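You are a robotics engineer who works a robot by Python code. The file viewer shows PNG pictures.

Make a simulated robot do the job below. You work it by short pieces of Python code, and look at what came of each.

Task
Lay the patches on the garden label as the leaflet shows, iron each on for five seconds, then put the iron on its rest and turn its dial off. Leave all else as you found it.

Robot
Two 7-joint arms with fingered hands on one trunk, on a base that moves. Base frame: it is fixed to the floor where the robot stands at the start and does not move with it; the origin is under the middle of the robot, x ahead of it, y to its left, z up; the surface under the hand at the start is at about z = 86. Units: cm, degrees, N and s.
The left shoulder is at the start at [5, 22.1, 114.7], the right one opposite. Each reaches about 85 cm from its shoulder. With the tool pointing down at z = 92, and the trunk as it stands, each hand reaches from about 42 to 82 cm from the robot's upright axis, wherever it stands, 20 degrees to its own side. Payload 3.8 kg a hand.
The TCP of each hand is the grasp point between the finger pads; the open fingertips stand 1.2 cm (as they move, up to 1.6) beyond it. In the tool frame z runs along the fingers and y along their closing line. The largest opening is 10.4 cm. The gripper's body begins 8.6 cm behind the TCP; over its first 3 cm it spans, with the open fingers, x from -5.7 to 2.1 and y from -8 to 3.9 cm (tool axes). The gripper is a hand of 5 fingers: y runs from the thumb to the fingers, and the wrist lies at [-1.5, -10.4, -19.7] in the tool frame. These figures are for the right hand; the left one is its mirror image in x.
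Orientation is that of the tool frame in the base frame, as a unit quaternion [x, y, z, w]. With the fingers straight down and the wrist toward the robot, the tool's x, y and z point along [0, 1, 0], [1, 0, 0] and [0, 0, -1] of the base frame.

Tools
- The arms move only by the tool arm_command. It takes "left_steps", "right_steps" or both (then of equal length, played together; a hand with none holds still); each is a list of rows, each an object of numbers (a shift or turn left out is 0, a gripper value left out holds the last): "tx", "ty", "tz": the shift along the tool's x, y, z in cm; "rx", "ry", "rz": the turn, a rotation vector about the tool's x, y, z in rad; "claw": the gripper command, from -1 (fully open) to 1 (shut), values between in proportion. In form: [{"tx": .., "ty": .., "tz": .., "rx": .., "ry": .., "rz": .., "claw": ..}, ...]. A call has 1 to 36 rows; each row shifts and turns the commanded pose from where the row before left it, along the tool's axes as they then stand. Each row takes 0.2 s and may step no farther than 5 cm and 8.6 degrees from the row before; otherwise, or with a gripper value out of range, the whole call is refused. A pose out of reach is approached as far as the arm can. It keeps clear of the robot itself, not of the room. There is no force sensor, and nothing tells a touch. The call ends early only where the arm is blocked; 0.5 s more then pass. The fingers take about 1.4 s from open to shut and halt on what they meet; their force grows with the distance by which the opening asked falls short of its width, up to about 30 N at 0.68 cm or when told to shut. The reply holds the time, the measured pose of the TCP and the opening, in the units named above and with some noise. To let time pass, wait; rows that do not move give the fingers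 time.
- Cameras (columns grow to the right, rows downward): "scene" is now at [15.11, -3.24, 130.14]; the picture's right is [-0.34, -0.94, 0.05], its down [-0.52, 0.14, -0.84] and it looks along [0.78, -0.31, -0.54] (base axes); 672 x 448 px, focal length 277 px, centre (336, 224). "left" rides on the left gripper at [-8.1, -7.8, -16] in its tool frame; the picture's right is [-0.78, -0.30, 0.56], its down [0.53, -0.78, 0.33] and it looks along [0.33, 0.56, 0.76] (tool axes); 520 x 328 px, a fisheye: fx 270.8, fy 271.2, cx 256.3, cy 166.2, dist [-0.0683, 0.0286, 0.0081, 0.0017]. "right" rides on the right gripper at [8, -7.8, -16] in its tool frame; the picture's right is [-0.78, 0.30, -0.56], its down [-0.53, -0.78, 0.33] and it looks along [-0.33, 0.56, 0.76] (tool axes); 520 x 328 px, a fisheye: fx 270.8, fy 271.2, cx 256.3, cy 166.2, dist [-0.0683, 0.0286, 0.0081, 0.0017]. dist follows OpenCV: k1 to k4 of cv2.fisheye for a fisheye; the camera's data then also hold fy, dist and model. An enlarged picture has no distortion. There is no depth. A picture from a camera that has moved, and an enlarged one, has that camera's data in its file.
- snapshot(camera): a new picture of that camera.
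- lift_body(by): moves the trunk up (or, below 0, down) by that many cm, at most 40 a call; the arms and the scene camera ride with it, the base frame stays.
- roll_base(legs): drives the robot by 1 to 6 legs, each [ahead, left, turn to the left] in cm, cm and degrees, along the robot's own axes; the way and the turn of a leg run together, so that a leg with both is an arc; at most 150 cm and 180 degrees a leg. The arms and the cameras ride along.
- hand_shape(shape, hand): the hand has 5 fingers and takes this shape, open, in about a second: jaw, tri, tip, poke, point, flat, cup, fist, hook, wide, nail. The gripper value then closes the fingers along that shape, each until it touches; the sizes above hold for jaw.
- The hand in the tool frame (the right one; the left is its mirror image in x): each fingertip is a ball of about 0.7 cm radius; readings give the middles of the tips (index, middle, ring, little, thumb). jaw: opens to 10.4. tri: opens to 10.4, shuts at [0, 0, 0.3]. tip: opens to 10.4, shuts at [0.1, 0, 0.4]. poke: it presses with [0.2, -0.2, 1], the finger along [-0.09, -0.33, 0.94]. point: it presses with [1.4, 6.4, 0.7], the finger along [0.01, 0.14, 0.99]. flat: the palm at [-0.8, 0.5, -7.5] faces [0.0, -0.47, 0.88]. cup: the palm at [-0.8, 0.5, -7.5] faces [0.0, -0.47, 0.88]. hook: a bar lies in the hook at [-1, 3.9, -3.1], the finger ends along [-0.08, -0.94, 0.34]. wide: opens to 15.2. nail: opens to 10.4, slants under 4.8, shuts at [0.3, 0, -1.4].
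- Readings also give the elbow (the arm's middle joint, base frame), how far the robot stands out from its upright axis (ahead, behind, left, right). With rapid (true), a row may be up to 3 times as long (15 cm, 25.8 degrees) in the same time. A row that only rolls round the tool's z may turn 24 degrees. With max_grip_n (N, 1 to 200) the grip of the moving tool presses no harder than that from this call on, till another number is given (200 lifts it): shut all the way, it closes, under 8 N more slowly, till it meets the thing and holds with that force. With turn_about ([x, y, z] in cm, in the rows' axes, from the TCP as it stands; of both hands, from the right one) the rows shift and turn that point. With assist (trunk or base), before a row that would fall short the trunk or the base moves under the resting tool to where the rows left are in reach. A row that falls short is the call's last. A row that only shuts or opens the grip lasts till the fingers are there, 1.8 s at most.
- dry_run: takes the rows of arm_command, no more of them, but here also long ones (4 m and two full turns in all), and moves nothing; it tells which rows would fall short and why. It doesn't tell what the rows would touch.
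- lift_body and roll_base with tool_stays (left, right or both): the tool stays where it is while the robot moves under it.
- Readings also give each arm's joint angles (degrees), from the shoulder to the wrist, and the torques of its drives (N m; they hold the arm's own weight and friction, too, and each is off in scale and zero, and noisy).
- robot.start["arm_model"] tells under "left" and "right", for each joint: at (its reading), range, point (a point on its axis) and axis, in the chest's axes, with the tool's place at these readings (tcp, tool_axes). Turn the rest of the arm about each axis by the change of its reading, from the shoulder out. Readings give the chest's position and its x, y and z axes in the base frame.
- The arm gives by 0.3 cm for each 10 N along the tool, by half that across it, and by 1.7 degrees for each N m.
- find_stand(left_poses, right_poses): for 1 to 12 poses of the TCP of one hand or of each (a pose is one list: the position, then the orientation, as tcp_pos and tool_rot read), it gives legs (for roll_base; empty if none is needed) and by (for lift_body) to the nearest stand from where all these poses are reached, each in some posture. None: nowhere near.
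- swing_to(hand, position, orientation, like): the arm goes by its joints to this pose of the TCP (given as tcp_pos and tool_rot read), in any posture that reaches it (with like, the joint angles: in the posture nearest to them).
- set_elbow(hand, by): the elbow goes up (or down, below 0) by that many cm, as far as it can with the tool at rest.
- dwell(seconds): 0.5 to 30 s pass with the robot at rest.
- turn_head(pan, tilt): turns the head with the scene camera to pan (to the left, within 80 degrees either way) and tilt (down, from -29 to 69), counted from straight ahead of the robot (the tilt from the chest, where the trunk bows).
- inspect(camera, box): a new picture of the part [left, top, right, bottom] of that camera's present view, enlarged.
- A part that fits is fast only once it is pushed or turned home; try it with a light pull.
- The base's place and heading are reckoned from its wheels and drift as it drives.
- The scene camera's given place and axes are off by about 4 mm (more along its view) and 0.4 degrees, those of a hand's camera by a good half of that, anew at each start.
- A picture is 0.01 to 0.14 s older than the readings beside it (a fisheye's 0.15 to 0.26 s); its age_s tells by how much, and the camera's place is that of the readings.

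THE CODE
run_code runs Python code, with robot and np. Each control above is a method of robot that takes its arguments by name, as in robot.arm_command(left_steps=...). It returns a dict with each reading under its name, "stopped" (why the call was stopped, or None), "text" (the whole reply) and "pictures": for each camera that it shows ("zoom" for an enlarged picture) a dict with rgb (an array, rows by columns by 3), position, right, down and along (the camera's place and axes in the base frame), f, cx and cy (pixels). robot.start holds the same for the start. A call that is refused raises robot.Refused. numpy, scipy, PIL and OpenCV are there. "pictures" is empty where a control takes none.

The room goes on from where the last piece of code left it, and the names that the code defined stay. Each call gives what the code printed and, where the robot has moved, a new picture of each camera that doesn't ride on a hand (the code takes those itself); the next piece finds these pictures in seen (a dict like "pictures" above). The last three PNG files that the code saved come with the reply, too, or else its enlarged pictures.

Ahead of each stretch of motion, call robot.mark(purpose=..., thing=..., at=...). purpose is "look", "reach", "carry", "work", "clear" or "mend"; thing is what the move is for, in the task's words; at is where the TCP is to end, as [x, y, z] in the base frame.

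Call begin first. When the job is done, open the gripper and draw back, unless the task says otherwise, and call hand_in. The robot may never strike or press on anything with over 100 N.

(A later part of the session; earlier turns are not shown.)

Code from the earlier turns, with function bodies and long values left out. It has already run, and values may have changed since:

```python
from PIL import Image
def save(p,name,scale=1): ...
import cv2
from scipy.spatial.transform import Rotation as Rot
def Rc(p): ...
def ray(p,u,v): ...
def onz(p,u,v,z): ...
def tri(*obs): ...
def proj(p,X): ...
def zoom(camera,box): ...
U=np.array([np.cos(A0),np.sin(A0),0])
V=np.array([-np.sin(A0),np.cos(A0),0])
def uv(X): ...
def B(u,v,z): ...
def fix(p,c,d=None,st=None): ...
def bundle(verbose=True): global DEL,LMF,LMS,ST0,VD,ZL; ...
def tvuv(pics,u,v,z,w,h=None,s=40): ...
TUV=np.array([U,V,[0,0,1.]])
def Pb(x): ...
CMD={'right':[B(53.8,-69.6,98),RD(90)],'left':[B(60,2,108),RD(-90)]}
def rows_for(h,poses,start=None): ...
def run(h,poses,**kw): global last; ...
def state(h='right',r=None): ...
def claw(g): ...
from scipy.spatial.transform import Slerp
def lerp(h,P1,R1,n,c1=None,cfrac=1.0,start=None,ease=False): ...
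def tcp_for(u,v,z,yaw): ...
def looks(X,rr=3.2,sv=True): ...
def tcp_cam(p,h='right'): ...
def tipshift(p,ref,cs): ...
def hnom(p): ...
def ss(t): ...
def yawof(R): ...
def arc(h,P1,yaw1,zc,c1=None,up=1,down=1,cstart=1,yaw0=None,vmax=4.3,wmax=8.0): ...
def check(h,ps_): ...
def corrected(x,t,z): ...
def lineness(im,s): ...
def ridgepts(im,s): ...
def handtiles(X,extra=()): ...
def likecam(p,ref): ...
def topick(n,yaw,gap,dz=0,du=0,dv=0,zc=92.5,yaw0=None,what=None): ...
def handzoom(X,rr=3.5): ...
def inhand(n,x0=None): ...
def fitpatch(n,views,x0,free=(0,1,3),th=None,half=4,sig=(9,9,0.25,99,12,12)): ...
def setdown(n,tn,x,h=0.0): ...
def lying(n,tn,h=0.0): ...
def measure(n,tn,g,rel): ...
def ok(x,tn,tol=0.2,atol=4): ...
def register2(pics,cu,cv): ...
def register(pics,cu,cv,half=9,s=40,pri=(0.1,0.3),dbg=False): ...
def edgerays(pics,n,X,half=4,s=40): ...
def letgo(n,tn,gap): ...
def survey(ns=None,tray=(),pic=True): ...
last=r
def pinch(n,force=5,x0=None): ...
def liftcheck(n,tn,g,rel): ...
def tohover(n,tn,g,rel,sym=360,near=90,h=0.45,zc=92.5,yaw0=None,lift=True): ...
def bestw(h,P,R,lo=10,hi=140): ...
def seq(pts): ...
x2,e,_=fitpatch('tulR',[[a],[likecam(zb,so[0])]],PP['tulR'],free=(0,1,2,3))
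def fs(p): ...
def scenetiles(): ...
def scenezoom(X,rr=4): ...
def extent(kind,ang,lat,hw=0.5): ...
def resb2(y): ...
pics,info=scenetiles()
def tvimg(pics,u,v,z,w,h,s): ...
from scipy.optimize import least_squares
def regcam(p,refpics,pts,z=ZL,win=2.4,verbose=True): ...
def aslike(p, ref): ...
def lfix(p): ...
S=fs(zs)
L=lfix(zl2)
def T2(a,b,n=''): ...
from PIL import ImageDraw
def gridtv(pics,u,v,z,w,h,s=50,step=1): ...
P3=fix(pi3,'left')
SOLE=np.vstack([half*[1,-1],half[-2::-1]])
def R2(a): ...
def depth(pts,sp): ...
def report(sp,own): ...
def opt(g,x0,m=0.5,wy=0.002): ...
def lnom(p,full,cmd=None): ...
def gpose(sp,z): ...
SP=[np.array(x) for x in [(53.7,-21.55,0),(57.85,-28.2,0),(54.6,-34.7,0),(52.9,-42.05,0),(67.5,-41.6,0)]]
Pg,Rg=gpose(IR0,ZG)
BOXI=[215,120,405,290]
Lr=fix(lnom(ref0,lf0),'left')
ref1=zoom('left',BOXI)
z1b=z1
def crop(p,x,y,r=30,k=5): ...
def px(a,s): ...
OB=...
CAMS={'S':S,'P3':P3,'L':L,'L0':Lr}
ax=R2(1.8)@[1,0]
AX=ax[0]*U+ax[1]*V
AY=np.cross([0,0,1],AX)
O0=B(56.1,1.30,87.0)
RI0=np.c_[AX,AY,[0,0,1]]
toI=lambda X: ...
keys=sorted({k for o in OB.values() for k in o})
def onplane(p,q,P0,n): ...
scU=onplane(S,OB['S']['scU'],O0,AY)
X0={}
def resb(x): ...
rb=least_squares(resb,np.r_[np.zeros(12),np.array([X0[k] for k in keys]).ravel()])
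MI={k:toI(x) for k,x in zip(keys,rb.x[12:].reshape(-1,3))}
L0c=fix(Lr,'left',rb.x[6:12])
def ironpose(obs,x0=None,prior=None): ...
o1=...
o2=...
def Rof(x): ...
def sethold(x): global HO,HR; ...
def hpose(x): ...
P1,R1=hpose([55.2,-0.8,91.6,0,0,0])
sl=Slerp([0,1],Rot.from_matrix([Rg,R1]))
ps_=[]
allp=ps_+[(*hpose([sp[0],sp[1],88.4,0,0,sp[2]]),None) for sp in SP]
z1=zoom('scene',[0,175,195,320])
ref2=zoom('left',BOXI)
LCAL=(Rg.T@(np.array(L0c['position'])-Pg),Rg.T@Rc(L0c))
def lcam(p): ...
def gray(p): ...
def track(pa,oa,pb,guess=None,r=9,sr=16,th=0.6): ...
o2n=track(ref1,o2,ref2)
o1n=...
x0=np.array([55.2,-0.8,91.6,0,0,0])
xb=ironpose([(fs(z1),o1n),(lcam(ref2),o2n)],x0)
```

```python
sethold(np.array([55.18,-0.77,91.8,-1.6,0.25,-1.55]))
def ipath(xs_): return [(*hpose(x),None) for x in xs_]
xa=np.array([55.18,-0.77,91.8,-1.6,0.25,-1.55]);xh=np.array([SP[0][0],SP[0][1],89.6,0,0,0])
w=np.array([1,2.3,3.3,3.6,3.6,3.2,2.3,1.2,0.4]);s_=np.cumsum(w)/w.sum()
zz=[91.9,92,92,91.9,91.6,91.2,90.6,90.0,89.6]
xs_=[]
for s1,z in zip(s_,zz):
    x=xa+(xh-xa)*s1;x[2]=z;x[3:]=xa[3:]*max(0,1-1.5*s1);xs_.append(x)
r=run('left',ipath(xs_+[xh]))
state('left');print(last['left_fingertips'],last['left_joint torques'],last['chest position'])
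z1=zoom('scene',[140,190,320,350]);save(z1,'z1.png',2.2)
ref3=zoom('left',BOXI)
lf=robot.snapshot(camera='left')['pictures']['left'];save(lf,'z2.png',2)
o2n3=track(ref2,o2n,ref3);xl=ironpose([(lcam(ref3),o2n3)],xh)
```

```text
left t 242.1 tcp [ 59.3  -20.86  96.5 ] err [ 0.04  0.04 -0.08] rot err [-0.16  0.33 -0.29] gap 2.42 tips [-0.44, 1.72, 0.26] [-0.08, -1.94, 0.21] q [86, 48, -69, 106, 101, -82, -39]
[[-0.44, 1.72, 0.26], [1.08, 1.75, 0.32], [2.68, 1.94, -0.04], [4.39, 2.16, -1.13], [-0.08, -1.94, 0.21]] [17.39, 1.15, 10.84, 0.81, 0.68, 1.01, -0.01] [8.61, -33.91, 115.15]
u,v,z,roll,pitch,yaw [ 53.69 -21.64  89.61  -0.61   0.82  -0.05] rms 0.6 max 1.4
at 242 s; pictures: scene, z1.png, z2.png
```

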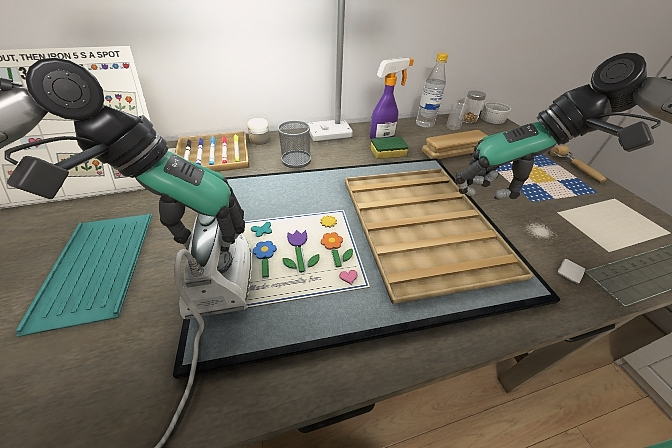

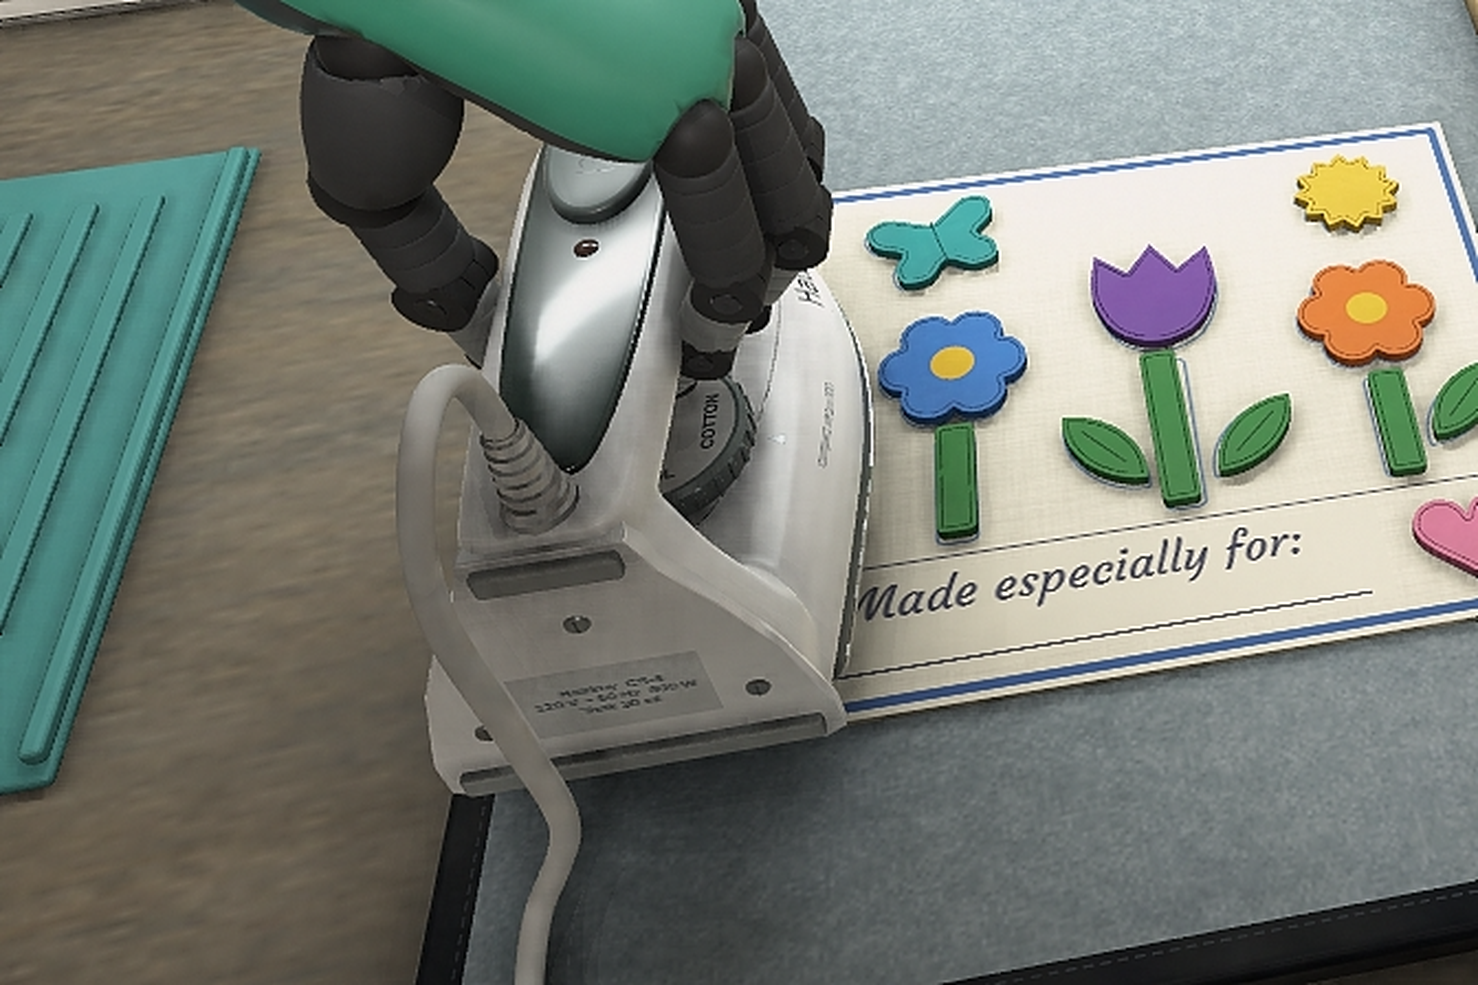

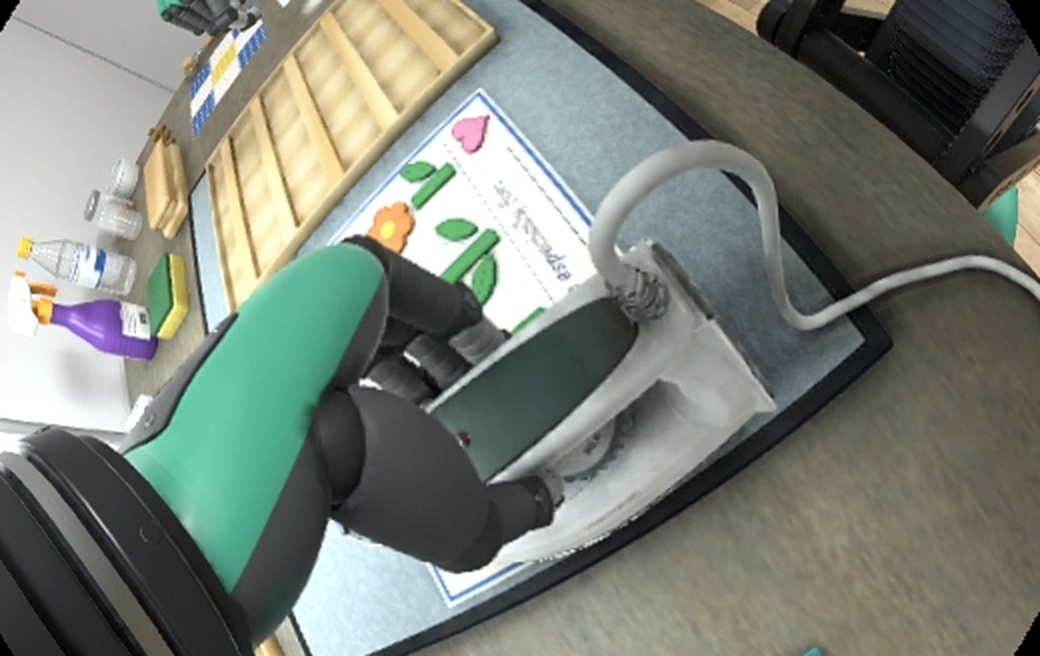

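```python
REFP=pics
LP=[(53.6,-44.9),(72.9,-45),(56.6,-29),(56.5,-32),(56.5,-36),(72.9,-17.8),(53.7,-17.8),(56.6,-26.5)]
def regcam2(p,ws,z=ZL,win=1.8,sig=(0.12,0.2),th=0.72):
    X=[];obs=[]
    for (u,v) in ws:
        s=40
        A=cv2.cvtColor(np.asarray(tvuv([p],u,v,z,win+1.4,win+1.4,s)),cv2.COLOR_RGB2GRAY).astype(np.float32)
        Bm=cv2.cvtColor(np.asarray(tvuv(REFP,u,v,z,win,win,s)),cv2.COLOR_RGB2GRAY).astype(np.float32)
        m=cv2.matchTemplate(A,Bm,cv2.TM_CCOEFF_NORMED);_,mx,_,loc=cv2.minMaxLoc(m)
        dx=(loc[0]-(m.shape[1]-1)/2)/s;dy=(loc[1]-(m.shape[0]-1)/2)/s
        if mx>th:
            print((u,v),round(mx,2),round(-dy,2),round(-dx,2),end=' | ');X.append(B(u,v,z));obs.append(proj(p,B(u-dy,v-dx,z))[0])
    def res(d):
        q=fix(p,'left',d);e=np.array([onz(q,o[0],o[1],z)[:2]-x[:2] for o,x in zip(obs,X)]).ravel()
        return np.r_[e/0.04,d[:3]/sig[0],d[3:]/sig[1]]
    r=least_squares(res,np.zeros(6));print('\n corr',r.x)
    return fix(p,'left',r.x)
def carry(p,raw,cor):
    R=Rc(cor)@Rc(raw).T@Rc(p);q=dict(p);q.update(position=cor['position'],right=R[:,0],down=R[:,1],along=R[:,2]);return q
zw=zoom('scene',[185,195,385,325]);zwc=regcam2(fs(zw),LP)
o1n={k:px(v,2.2) for k,v in dict(lamp=(586,248),H=(818,303),ptr=(780,440),cR=(823,463),oR=(830,387),N=(712,400),scU=(577,624),scR=(758,687),pTR=(699,650),pBR=(723,707),pTL=(504,684)).items()}
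Sc=carry(z1,zw,zwc)
xs=ironpose([(Sc,o1n)],xh)
zlw=zoom('left',[165,35,305,175]);
def lcam2(p):
    q=lcam(p);R=Rc(q)@Rc(ref3).T@Rc(p);q.update(right=R[:,0],down=R[:,1],along=R[:,2]);return q
zlc=regcam2(lcam2(zlw),LP);Lc=carry(ref3,zlw,zlc)
xl=ironpose([(Lc,o2n3)],xh);xb=ironpose([(Sc,o1n),(Lc,o2n3)],xh)
pr_=robot.snapshot(camera='right')['pictures']['right'];save(pr_,'z1.png',2)
```

```text
(53.6, -44.9) 0.97 -0.03 -0.0 | (72.9, -45) 0.95 -0.03 -0.0 | (56.6, -29) 0.94 -0.03 -0.0 | (56.5, -32) 0.94 -0.03 -0.0 | (56.5, -36) 0.94 -0.03 -0.0 | (56.6, -26.5) 0.82 -0.03 -0.0 | 
 corr [-0.   -0.01  0.01  0.01 -0.    0.  ]
u,v,z,roll,pitch,yaw [ 53.31 -21.43  89.93   0.26   1.36   0.57] rms 0.97 max 3.0
(53.6, -44.9) 0.96 0.2 -0.55 | (56.6, -29) 0.81 0.15 -0.28 | (56.5, -32) 0.96 0.17 -0.33 | (56.5, -36) 0.96 0.2 -0.38 | 
 corr [ 0.13  0.03  0.07 -0.12  0.27  0.2 ]
u,v,z,roll,pitch,yaw [ 53.59 -21.47  89.44  -0.3    0.89  -0.2 ] rms 0.6 max 1.4
u,v,z,roll,pitch,yaw [ 53.53 -21.44  89.65  -0.52   1.    -0.09] rms 1.27 max 3.2
at 242 s; pictures: z1.png
```

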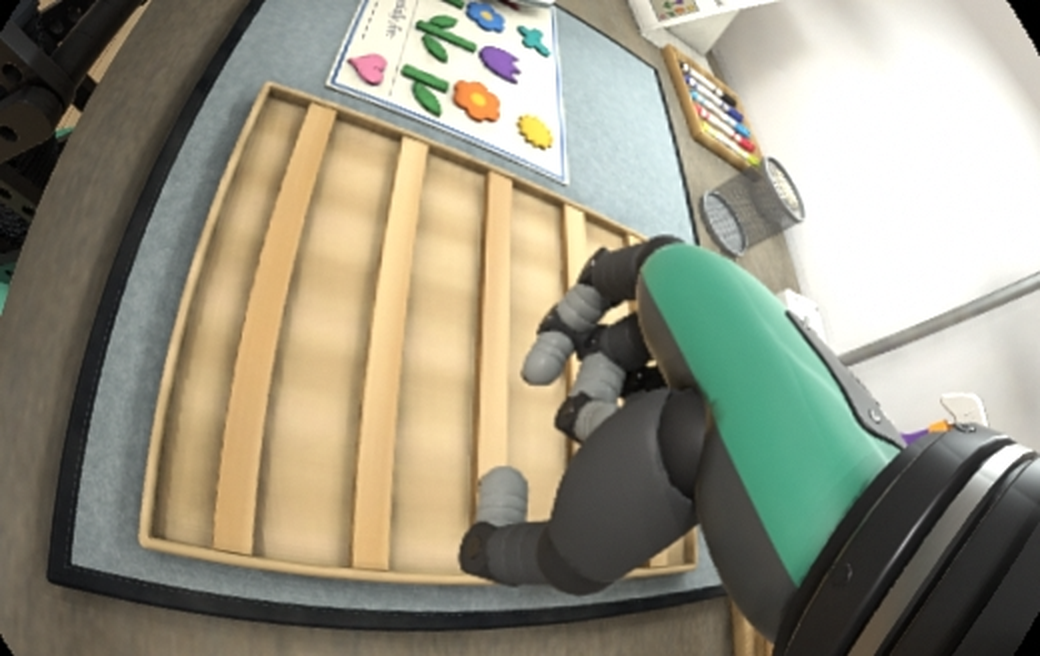

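```python
sethold(np.array([53.55,-21.45,89.6,-0.4,1.0,0.0]))
ZP=88.43
def spx(i,z): return np.array([SP[i][0],SP[i][1],z,0,0,SP[i][2]])
robot.mark(purpose='work',thing='iron the patches',at=[float(x) for x in hpose(spx(0,ZP))[0]])
tq_h=np.array(last['left_joint torques'])
r=run('left',ipath([spx(0,z) for z in (89.1,88.65,88.3,88.0)]))
T_on=r['clock']
state('left');print(last['left_fingertips'],np.array(last['left_joint torques'])-tq_h,last['chest position'])
z1=zoom('scene',[140,190,320,350]);save(z1,'z1.png',2.2)
ref4=zoom('left',BOXI);zlw=zoom('left',[165,35,305,175])
o2n4=track(ref3,o2n3,ref4);xl=ironpose([(lcam(ref4),o2n4)],xh)
zlc=regcam2(lcam2(zlw),LP);Lc=carry(ref4,zlw,zlc);xl=ironpose([(Lc,o2n4)],xh)
zr=zoom('right',[215,0,305,50]);save(zr,'z2.png',2)
```

```text
left t 243.1 tcp [ 59.28 -21.04  95.38] err [-0.01  0.    0.3 ] rot err [-0.13 -0.16 -0.18] gap 2.38 tips [-0.58, 1.6, 0.22] [-0.08, -1.94, 0.21] q [84, 48, -70, 107, 99, -80, -39]
[[-0.58, 1.6, 0.22], [1.15, 1.47, 0.31], [2.64, 1.83, -0.12], [4.23, 2.21, -1.23], [-0.08, -1.94, 0.21]] [-2.13 -0.54 -2.72 -0.98 -0.49 -0.29  0.05] [8.55, -33.81, 115.13]
lost lamp 0.38; u,v,z,roll,pitch,yaw [ 54.   -21.65  87.05   4.09  -0.65  -1.7 ] rms 4.67 max 8.8
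(53.6, -44.9) 0.73 0.7 0.45 | (56.6, -29) 0.76 0.68 0.23 | (56.5, -32) 0.97 0.7 0.25 | (56.5, -36) 0.95 0.7 0.3 | 
 corr [ 0.24 -0.3  -0.18  0.58  0.23 -0.15]
u,v,z,roll,pitch,yaw [ 53.93 -21.65  87.15   4.22  -1.48  -1.87] rms 4.67 max 8.8
at 243 s; pictures: scene, z1.png, z2.png
```

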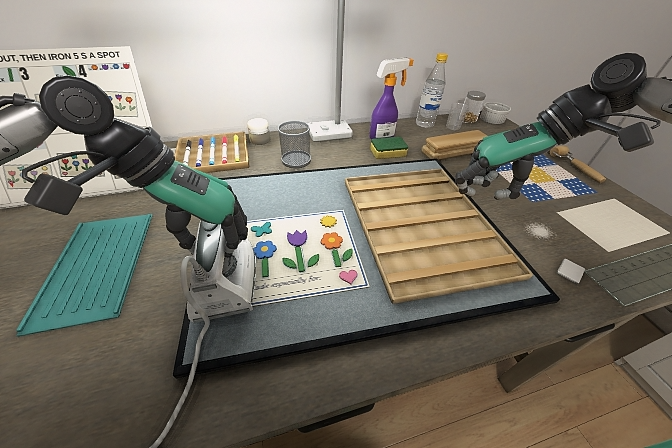

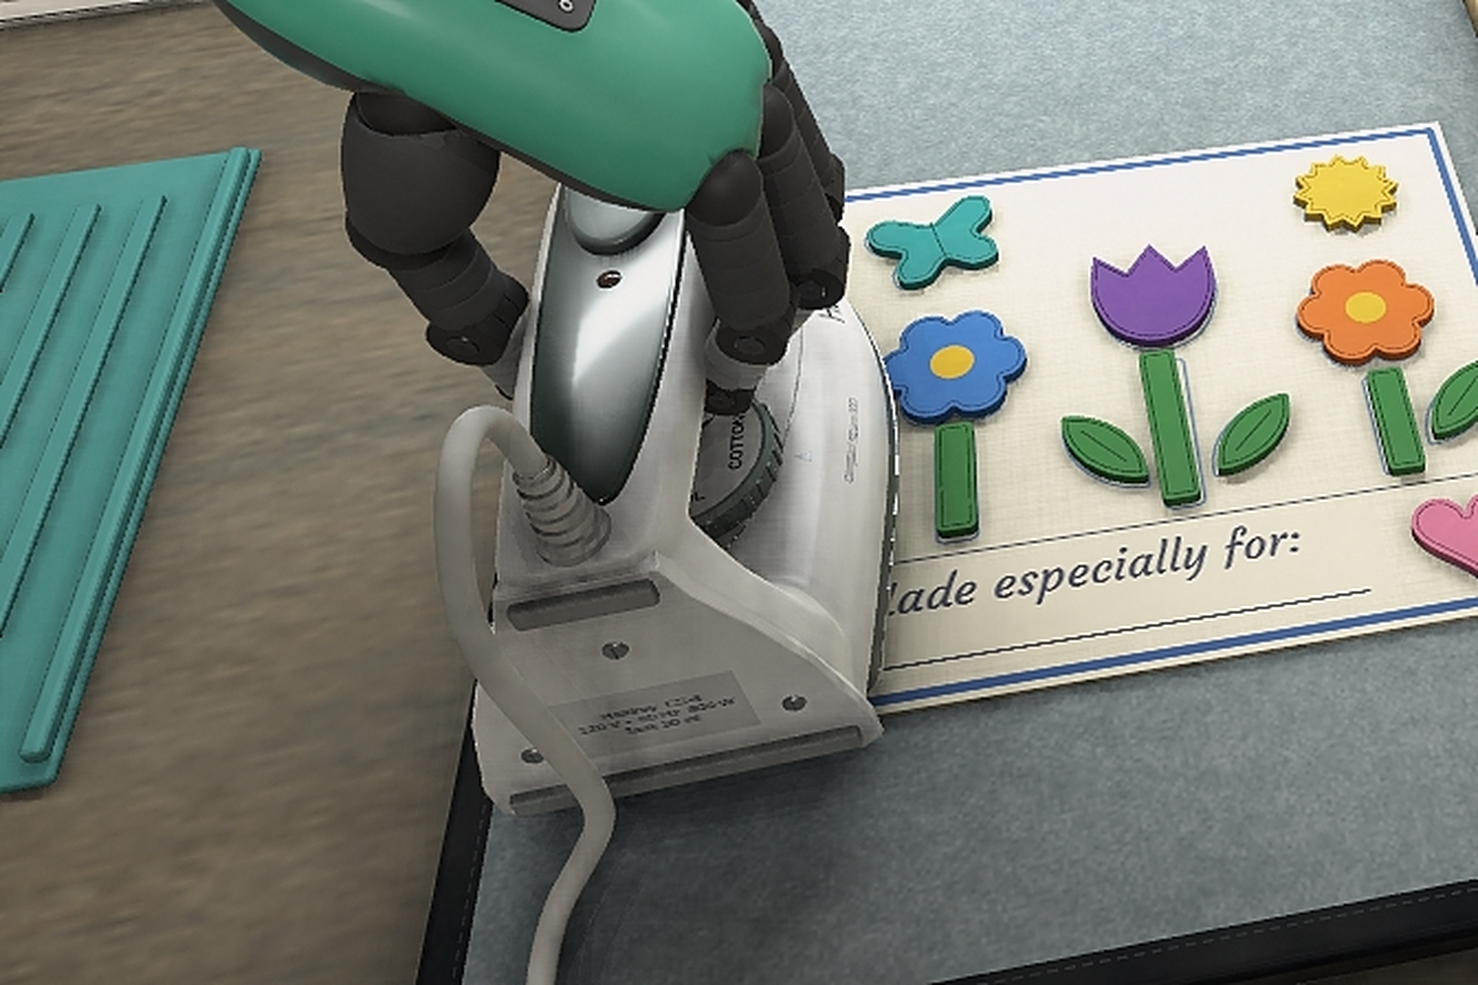

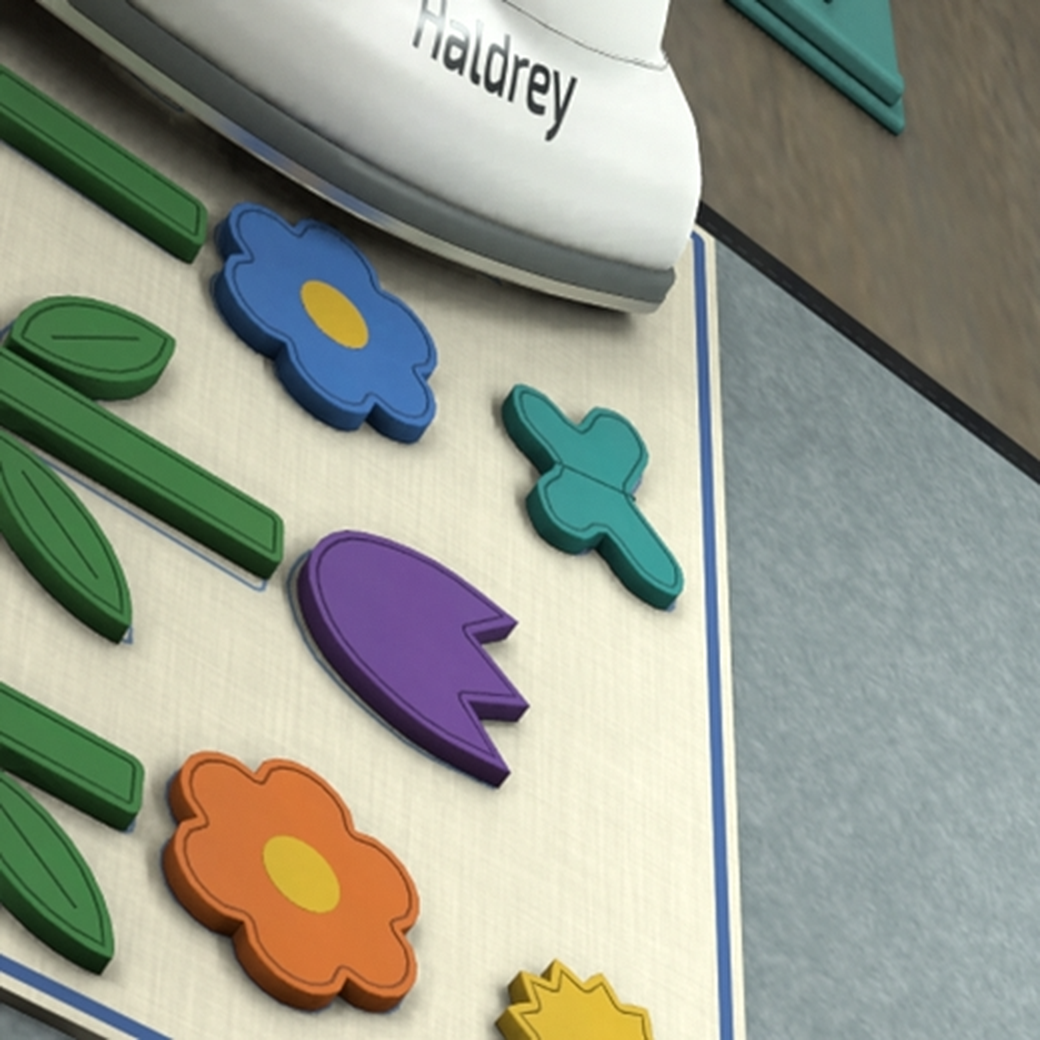

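```python
o1n={k:px(v,2.2) for k,v in dict(lamp=(609,279),ptr=(803,456),cR=(849,478),oR=(855,403),scU=(616,650),scR=(793,703),pTR=(735,669),pBR=(761,723),pTL=(549,705)).items()}
z1a=z1
zw=zoom('scene',[185,195,385,325]);zwc=regcam2(fs(zw),LP);Sc=carry(z1,zw,zwc)
xs=ironpose([(Sc,o1n)],xh)
zrw=zoom('right',[160,0,300,100]);zrc=regcam2(fix(hnom(zrw),'right'),LP+[(72.9,-30)][:0]);Rr=carry(zr,zrw,zrc)
orr={k:px(v,2) for k,v in dict(H=(415,45),y=(575,80)).items()}
xb=ironpose([(Sc,o1n),(Rr,orr)],xh)
def drawsole(p,x,name,scale=2):
    im=Image.fromarray(np.asarray(p['rgb']).astype(np.uint8));im=im.resize((int(im.width*scale),int(im.height*scale)),Image.LANCZOS);d=ImageDraw.Draw(im)
    q=(proj(p,B(*x[:3])+(Rof(x)@np.c_[SOLE,np.zeros(len(SOLE))].T).T))*scale
    d.line([tuple(a) for a in np.vstack([q,q[:1]])],fill=(255,0,0),width=1);im.save(name)
drawsole(Rr,xb,'z1.png')
ref4=zoom('left',BOXI);save(ref4,'z2.png',1.8)
print(robot.snapshot(camera='scene')['text'])
```

```text
(53.6, -44.9) 0.96 -0.03 -0.0 | (72.9, -45) 0.94 -0.03 -0.0 | (56.6, -29) 0.95 -0.0 -0.0 | (56.5, -32) 0.95 -0.0 -0.0 | (56.5, -36) 0.95 -0.0 -0.0 | 
 corr [-0.01  0.   -0.    0.02 -0.   -0.04]
u,v,z,roll,pitch,yaw [ 53.48 -22.05  88.65  -1.92   0.53   1.15] rms 1.1 max 3.1
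(53.6, -44.9) 0.88 0.15 0.4 | (72.9, -45) 0.86 0.3 0.4 | (56.6, -29) 0.91 0.12 0.65 | (56.5, -32) 0.93 0.12 0.6 | (56.5, -36) 0.93 0.15 0.53 | 
 corr [-0.13  0.06  0.02 -0.2  -0.09 -0.08]
u,v,z,roll,pitch,yaw [ 53.54 -22.02  88.59  -1.76   0.35   1.21] rms 1.05 max 3.0
taken
at 243 s; pictures: z1.png, z2.png
```

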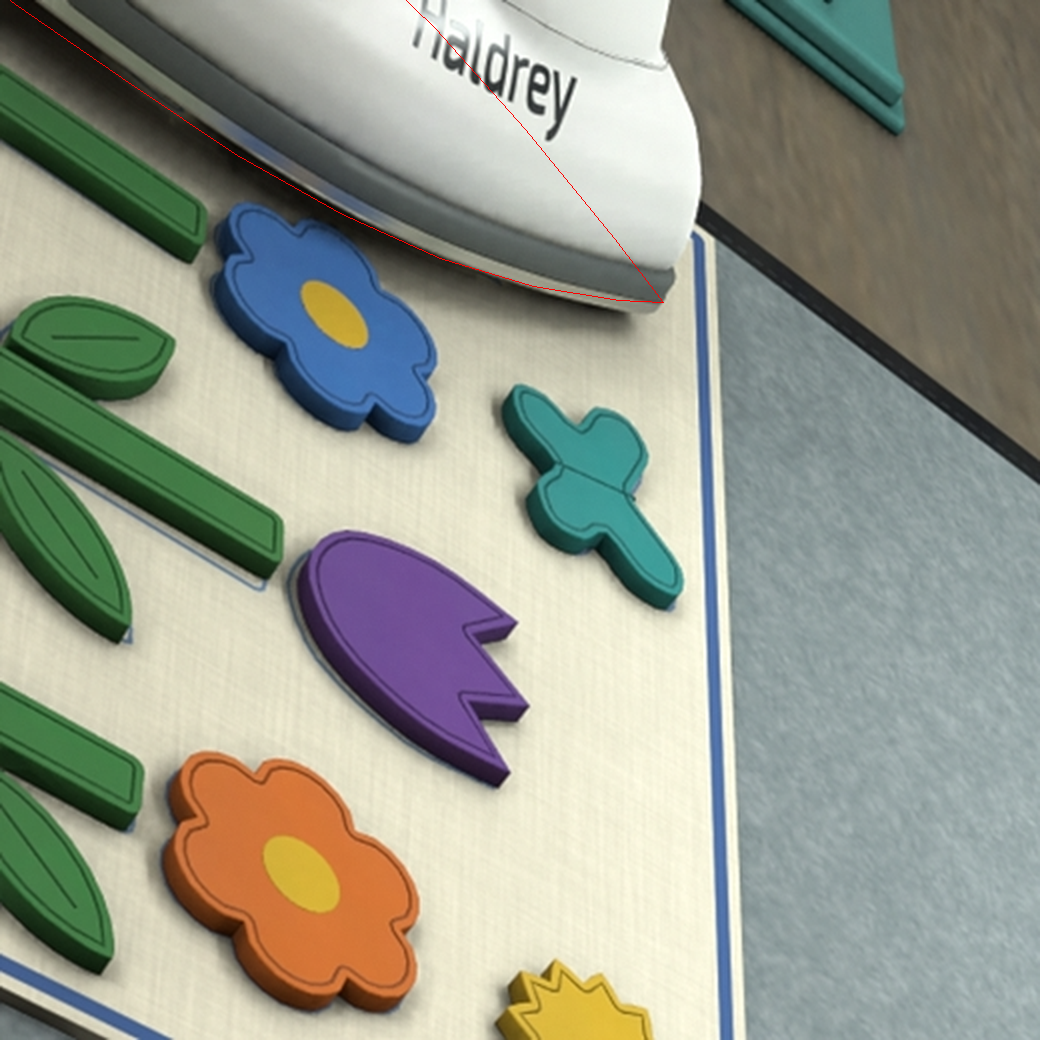

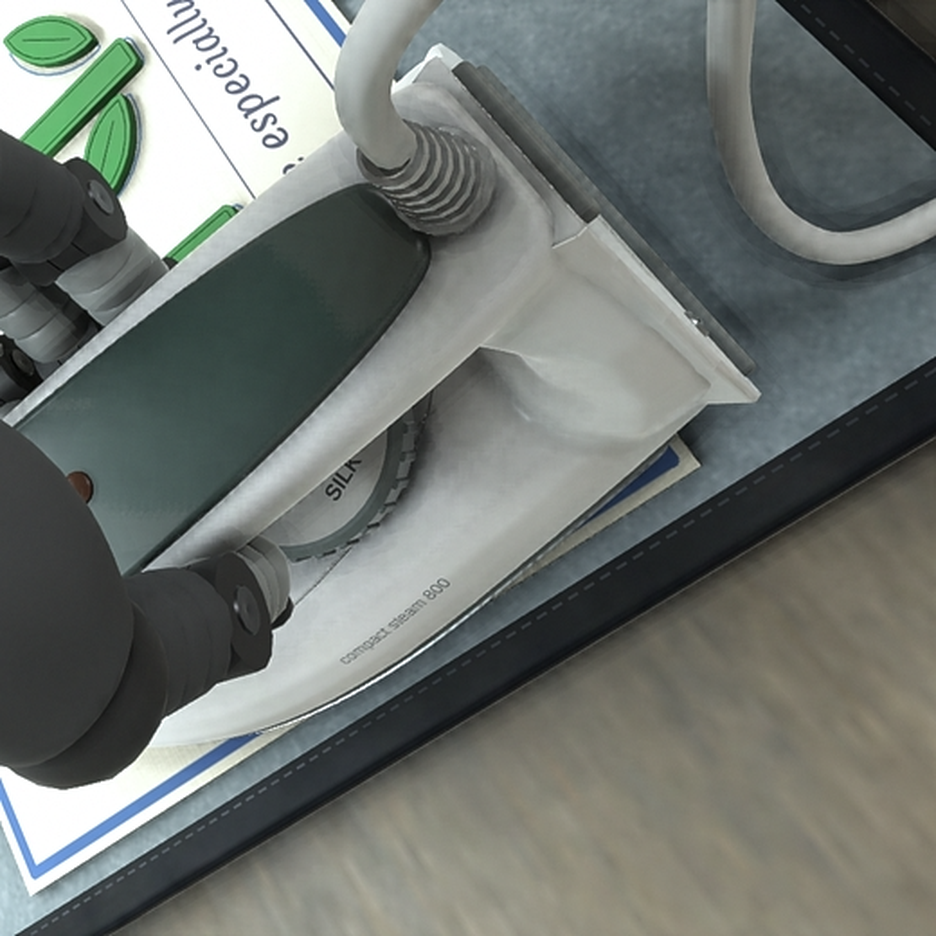

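```python
g={k:px(v,1.8) for k,v in dict(heelL=(759,399),cL=(343,661),oL=(444,583),footL=(591,214),Ss=(334,494)).items()}
o2n4=track(ref3,{k:o2n3[k] for k in g},ref4,g,sr=5);print({k:(v*1.8).round(1) for k,v in o2n4.items()})
o2n4['lamp']=px((78,487),1.8)
xl=ironpose([(lcam(ref4),o2n4)],xh)
zlw=zoom('left',[165,35,305,175]);zlw2=zoom('left',[200,170,380,320])
def regcam3(ps,ws,z=ZL,win=1.5,sig=(0.15,0.3),th=0.75):
    X=[];obs=[]
    for p in ps:
      for (u,v) in ws:
        s=40
        A=cv2.cvtColor(np.asarray(tvuv([p],u,v,z,win+2,win+2,s)),cv2.COLOR_RGB2GRAY).astype(np.float32)
        Bm=cv2.cvtColor(np.asarray(tvuv(REFP,u,v,z,win,win,s)),cv2.COLOR_RGB2GRAY).astype(np.float32)
        m=cv2.matchTemplate(A,Bm,cv2.TM_CCOEFF_NORMED);_,mx,_,loc=cv2.minMaxLoc(m)
        dx=(loc[0]-(m.shape[1]-1)/2)/s;dy=(loc[1]-(m.shape[0]-1)/2)/s
        if mx>th and max(abs(dx),abs(dy))<0.95:
            print((u,v),round(mx,2),round(-dy,2),round(-dx,2),end=' | ');X.append(B(u,v,z));obs.append(proj(ps[0],B(u-dy,v-dx,z))[0])
    p=ps[0]
    def res(d):
        q=fix(p,'left',d);e=np.array([onz(q,o[0],o[1],z)[:2]-x[:2] for o,x in zip(obs,X)]).ravel()
        return np.r_[e/0.04,d[:3]/sig[0],d[3:]/sig[1]]
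    r=least_squares(res,np.zeros(6),loss='soft_l1');print('\n corr',r.x,np.abs(r.fun[:-6]).max()*0.04)
    return fix(p,'left',r.x)
zlc=regcam3([lcam2(zlw),lcam2(zlw2)],LP,sig=(0.3,0.4));Lc=carry(ref4,zlw,zlc);xl=ironpose([(Lc,o2n4)],xh)
xb=ironpose([(Sc,o1n),(Rr,orr),(Lc,o2n4)],xh)
print(uv(np.array(Lc['position'])),uv(np.array(ref4['position'])),uv(np.array(lcam(ref4)['position'])))
```

```text
{'heelL': array([757.3, 399.1]), 'cL': array([344.3, 660.9]), 'oL': array([445.1, 581.9]), 'footL': array([586.1, 213.6]), 'Ss': array([333.8, 492.8])}
u,v,z,roll,pitch,yaw [ 53.74 -22.4   88.26  -3.48   0.77   1.59] rms 0.74 max 1.2
(53.6, -44.9) 0.96 0.78 0.45 | (56.6, -29) 0.82 0.68 0.23 | (56.5, -32) 0.97 0.7 0.25 | (56.5, -36) 0.95 0.7 0.3 | (72.9, -17.8) 0.87 0.9 0.2 | 
 corr [ 0.2  -0.2  -0.18  0.79  0.39 -0.32] 0.02781483602651491
u,v,z,roll,pitch,yaw [ 53.62 -22.39  88.35  -3.49   0.22   1.43] rms 0.74 max 1.2
u,v,z,roll,pitch,yaw [ 53.47 -22.25  88.66  -3.39   0.69   0.92] rms 1.92 max 5.5
[ 50.99 -15.92 112.15] [ 51.14 -15.75 112.21] [ 51.32 -15.94 112.08]
at 243 s; pictures: 963_zoom.png, 964_zoom.png
```

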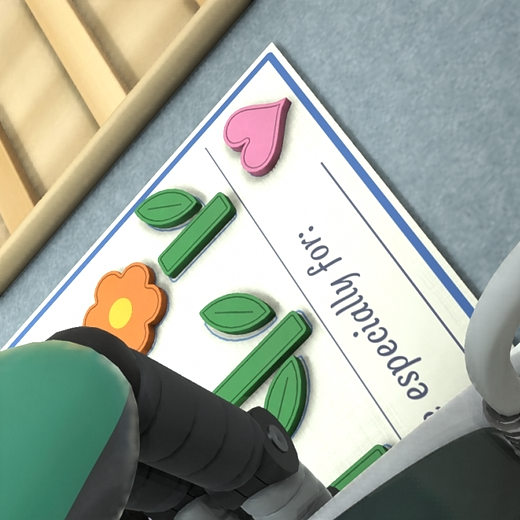

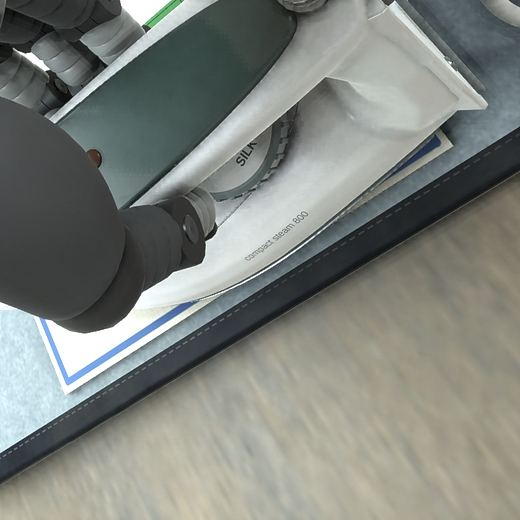

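```python
def rotabout(Cn,rv,n=3,dz=0,idle=2):
    P_,R_=CMD['left'];out=[]
    for i in range(1,n+1):
        Q=Rot.from_rotvec(np.radians(rv[0]*U+rv[1]*V+np.array([0,0,rv[2]]))*i/n).as_matrix()
        out.append((Cn+Q@(P_-Cn)+[0,0,dz*i/n],Q@R_,None))
    return out+[out[-1]]*idle
r=run('left',rotabout(B(60,-18.8,88.1),(2.2,-0.3,0),n=2,idle=2))
state('left');print(last['left_fingertips'],np.array(last['left_joint torques'])-tq_h,last['chest position'])
def measure(xg,show=True):
    global refL,oL_,Lc,zlw
    new=zoom('left',BOXI);o=track(refL,oL_,new,sr=12);refL=new;oL_=o
    zlw=zoom('left',[165,35,305,175]);zlw2=zoom('left',[200,170,380,320])
    x1=ironpose([(lcam(new),o)],xg)
    Lc=carry(new,zlw,regcam3([lcam2(zlw),lcam2(zlw2)],LP,sig=(0.3,0.4)));x2=ironpose([(Lc,o)],xg)
    return x1,x2
refL=ref4;oL_=dict(o2n4)
x1,x2=measure(xh)
z1=zoom('scene',[140,190,320,350]);on=track(z1a,o1n,z1,r=7,sr=14)
zw=zoom('scene',[185,195,385,325]);zwc=regcam2(fs(zw),LP);Sc=carry(z1,zw,zwc)
xs=ironpose([(Sc,on)],xh)
zr=zoom('right',[215,0,305,50]);Rr=carry(zr,zrw,zrc);drawsole(Rr,x2,'z1.png');save(z1,'z2.png',2.2)
```

```text
left t 244.0 tcp [ 59.33 -21.39  95.12] err [ 0.08 -0.08  0.14] rot err [ 0.23 -0.28 -0.2 ] gap 2.37 tips [-0.58, 1.6, 0.22] [-0.08, -1.94, 0.21] q [86, 46, -71, 107, 97, -81, -37]
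[[-0.58, 1.6, 0.22], [1.15, 1.47, 0.31], [2.64, 1.83, -0.12], [4.23, 2.21, -1.23], [-0.08, -1.94, 0.21]] [-2.24  0.29 -2.07 -0.72 -0.42 -0.2  -0.02] [8.58, -33.8, 115.12]
u,v,z,roll,pitch,yaw [ 53.77 -22.28  88.05  -0.88  -0.06   0.95] rms 0.75 max 1.2
Traceback (most recent call last):
  File "code117", line 17, in <module>
    x1,x2=measure(xh)
          ~~~~~~~^^^^
  File "code117", line 14, in measure
    Lc=carry(new,zlw,regcam3([lcam2(zlw),lcam2(zlw2)],LP,sig=(0.3,0.4)));x2=ironpose([(Lc,o)],xg)
                     ~~~~~~~^^^^^^^^^^^^^^^^^^^^^^^^^^^^^^^^^^^^^^^^^^^
  File "code116", line 21, in regcam3
    r=least_squares(res,np.zeros(6),loss='soft_l1');print('\n corr',r.x,np.abs(r.fun[:-6]).max()*0.04)
                                                                        ~~~~~~~~~~~~~~~~~~~~~~^^
ValueError: zero-size array to reduction operation maximum which has no identity
at 244 s; pictures: scene, 966_zoom.png, 967_zoom.png, 968_zoom.png
```

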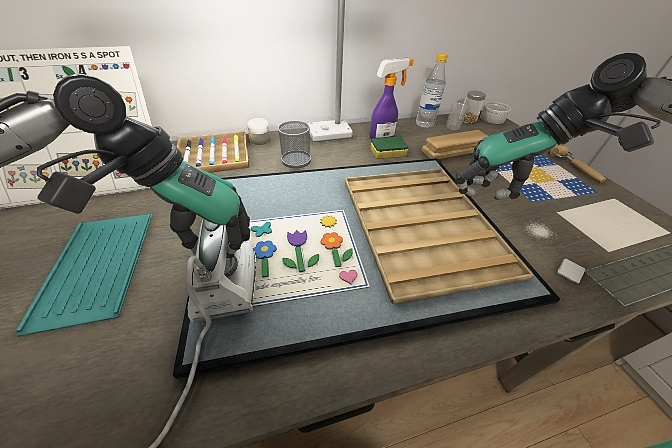

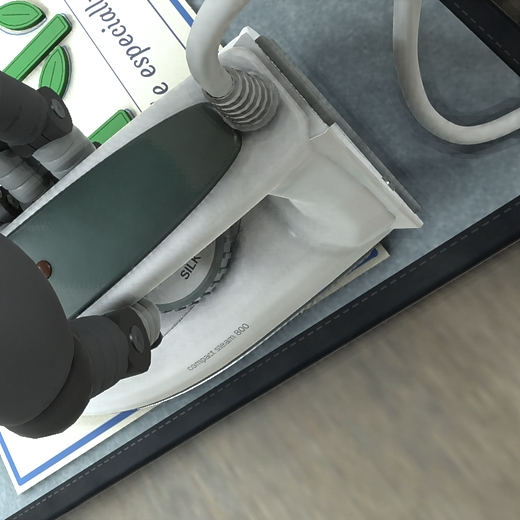

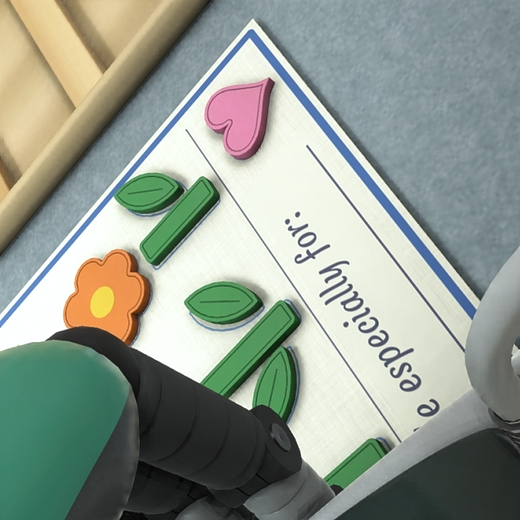

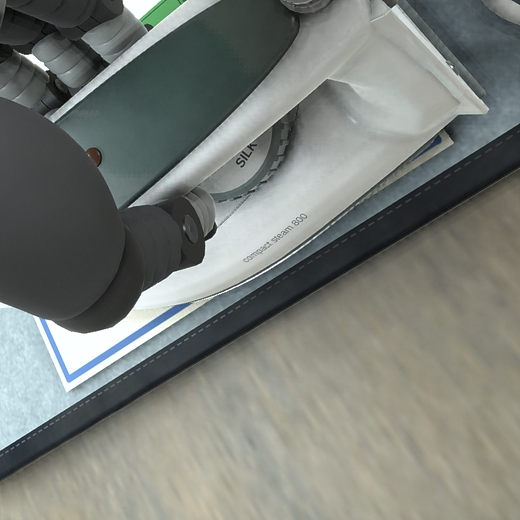

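```python
def lcam2(p):
    q=lcam(p);R=Rc(q)@Rc(refL).T@Rc(p);q.update(right=R[:,0],down=R[:,1],along=R[:,2]);return q
x1,x2=measure(xh)
z1=zoom('scene',[140,190,320,350]);on=track(z1a,o1n,z1,r=7,sr=14)
zw=zoom('scene',[185,195,385,325]);zwc=regcam2(fs(zw),LP);Sc=carry(z1,zw,zwc)
xs=ironpose([(Sc,on)],xh);xb=ironpose([(Sc,on),(Lc,oL_)],xh)
zr=zoom('right',[215,0,305,50]);zrw=zoom('right',[160,0,300,100]);zrc=regcam3([fix(hnom(zrw),'right')],LP,sig=(0.3,0.3));Rr=carry(zr,zrw,zrc)
xf=x2.copy();xf[2:5]=[88.43,0,0]
drawsole(Rr,xf,'z1.png');drawsole(Sc,xf,'z2.png',2.2)
```

```text
u,v,z,roll,pitch,yaw [ 53.78 -22.29  88.05  -0.88  -0.06   0.96] rms 0.75 max 1.2
(53.6, -44.9) 0.96 0.12 -0.28 | (56.6, -29) 0.95 0.03 -0.07 | (56.5, -32) 0.97 0.05 -0.1 | (56.5, -36) 0.98 0.07 -0.12 | (72.9, -17.8) 0.89 -0.15 -0.03 | 
 corr [-0.03 -0.11 -0.06 -0.29  0.16  0.44] 0.017336188803923847
u,v,z,roll,pitch,yaw [ 53.77 -22.18  88.1   -0.43  -0.27   0.71] rms 0.75 max 1.2
(53.6, -44.9) 0.96 -0.0 -0.0 | (72.9, -45) 0.95 -0.0 -0.0 | (56.6, -29) 0.94 -0.0 -0.0 | (56.5, -32) 0.94 -0.0 -0.0 | (56.5, -36) 0.95 -0.0 -0.0 | 
 corr [0. 0. 0. 0. 0. 0.]
u,v,z,roll,pitch,yaw [ 53.91 -21.92  88.1    0.05  -0.37   0.84] rms 1.48 max 3.4
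u,v,z,roll,pitch,yaw [ 53.67 -22.12  88.37  -0.64   0.12   0.51] rms 1.85 max 3.9
(53.6, -44.9) 0.87 0.15 0.42 | (72.9, -45) 0.85 0.33 0.42 | (56.6, -29) 0.9 0.12 0.72 | (56.5, -32) 0.92 0.15 0.65 | (56.5, -36) 0.93 0.15 0.6 | 
 corr [-0.25  0.03  0.03 -0.25  0.05 -0.07] 0.02039911140957429
at 244 s; pictures: z1.png, z2.png
```

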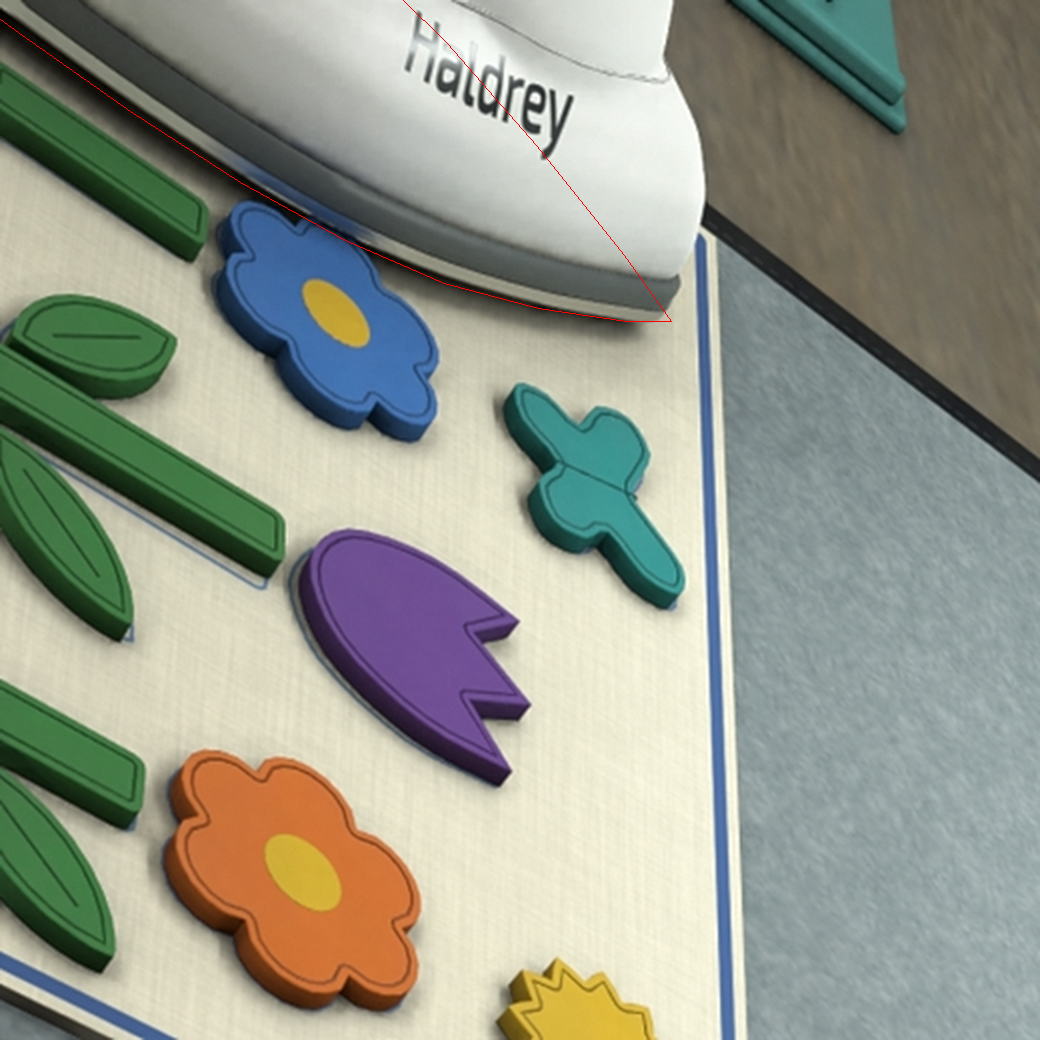

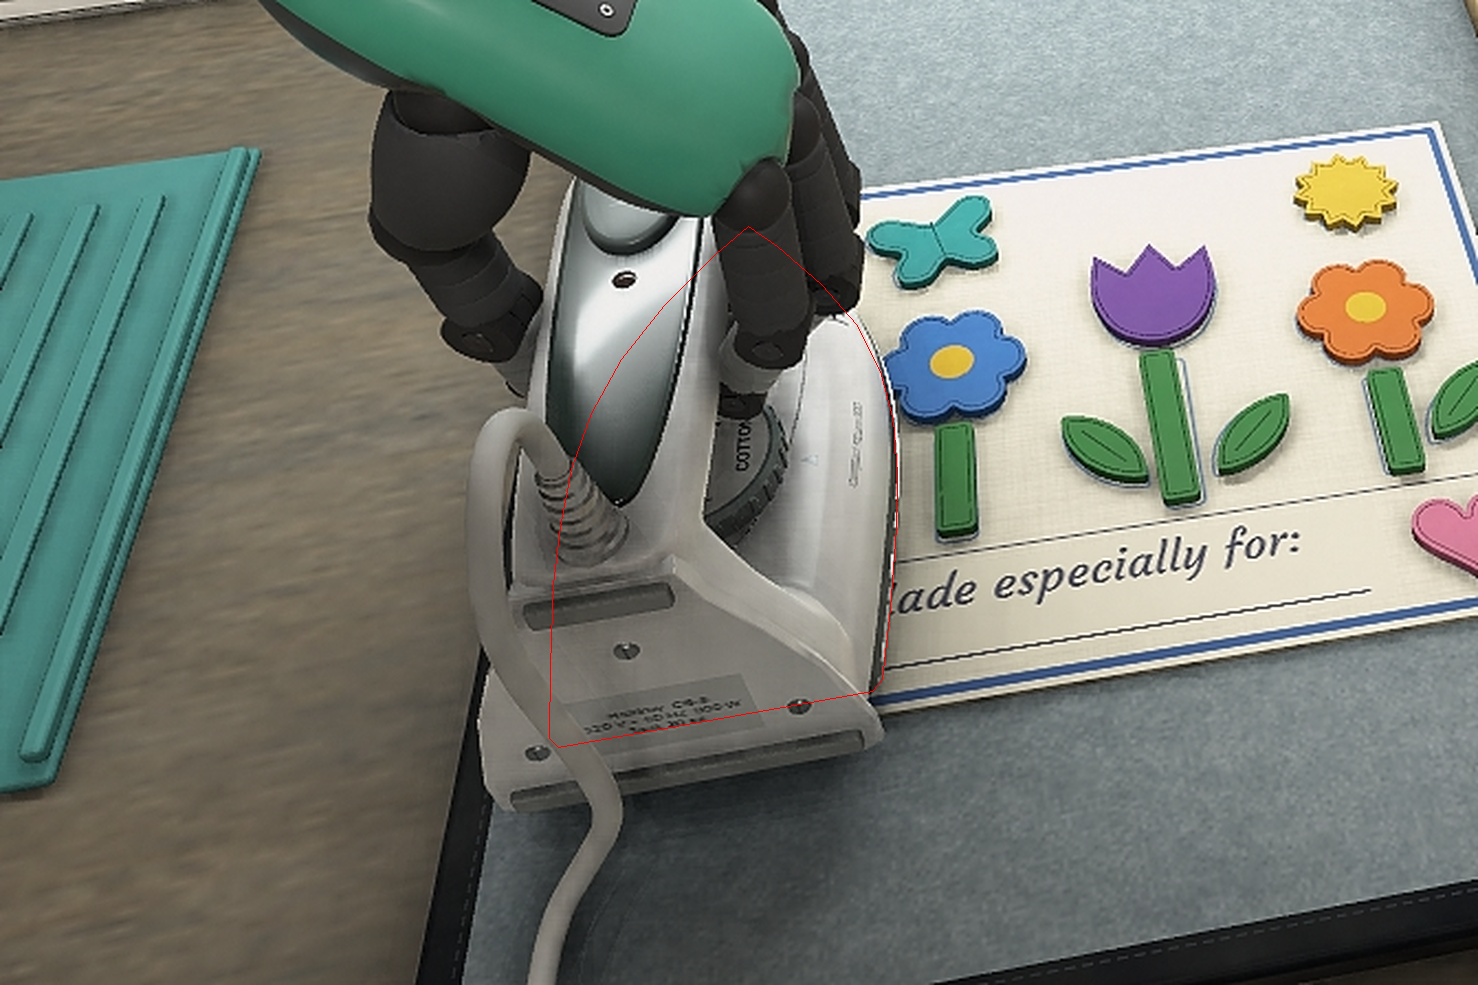

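```python
P_,R_=CMD['left']
r=run('left',[(P_+[0,0,-0.12],R_,None)]*8)
state('left');print(last['left_fingertips'],np.array(last['left_joint torques'])-tq_h)
x1,x2=measure(xh)
zr1=zoom('right',[215,0,305,50])
def lamp(): 
    a=np.asarray(refL['rgb']).astype(np.uint8);x,y=map(int,oL_.get('lamp',(44,268)));return cv2.resize(a[max(0,y-25):y+25,max(0,x-25):x+25],(300,300))
Image.fromarray(np.hstack([np.asarray(zr['rgb']),np.asarray(zr1['rgb'])]).astype(np.uint8)).save('z1.png');Image.fromarray(lamp()).save('z2.png')
```

```text
left t 245.7 tcp [ 59.34 -21.42  95.07] err [ 0.08 -0.11  0.21] rot err [ 0.23 -0.28 -0.2 ] gap 2.37 tips [-0.63, 1.48, 0.27] [-0.08, -1.94, 0.21] q [85, 46, -71, 107, 97, -81, -37]
[[-0.63, 1.48, 0.27], [1.15, 1.47, 0.31], [2.64, 1.83, -0.12], [4.23, 2.21, -1.23], [-0.08, -1.94, 0.21]] [-2.45 -0.59 -2.93 -0.87 -0.41 -0.43  0.02]
u,v,z,roll,pitch,yaw [ 53.79 -22.24  87.94  -0.59  -0.18   0.85] rms 0.8 max 1.3
(53.6, -44.9) 0.96 0.12 -0.17 | (56.6, -29) 0.96 0.03 -0.05 | (56.5, -32) 0.97 0.05 -0.05 | (56.5, -36) 0.97 0.07 -0.07 | (72.9, -17.8) 0.89 -0.23 -0.03 | 
 corr [-0.03 -0.12 -0.14 -0.29  0.09  0.46] 0.010069722485646082
u,v,z,roll,pitch,yaw [ 53.77 -22.13  88.06  -0.18  -0.44   0.59] rms 0.8 max 1.3
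at 246 s; pictures: scene, z1.png, z2.png
```

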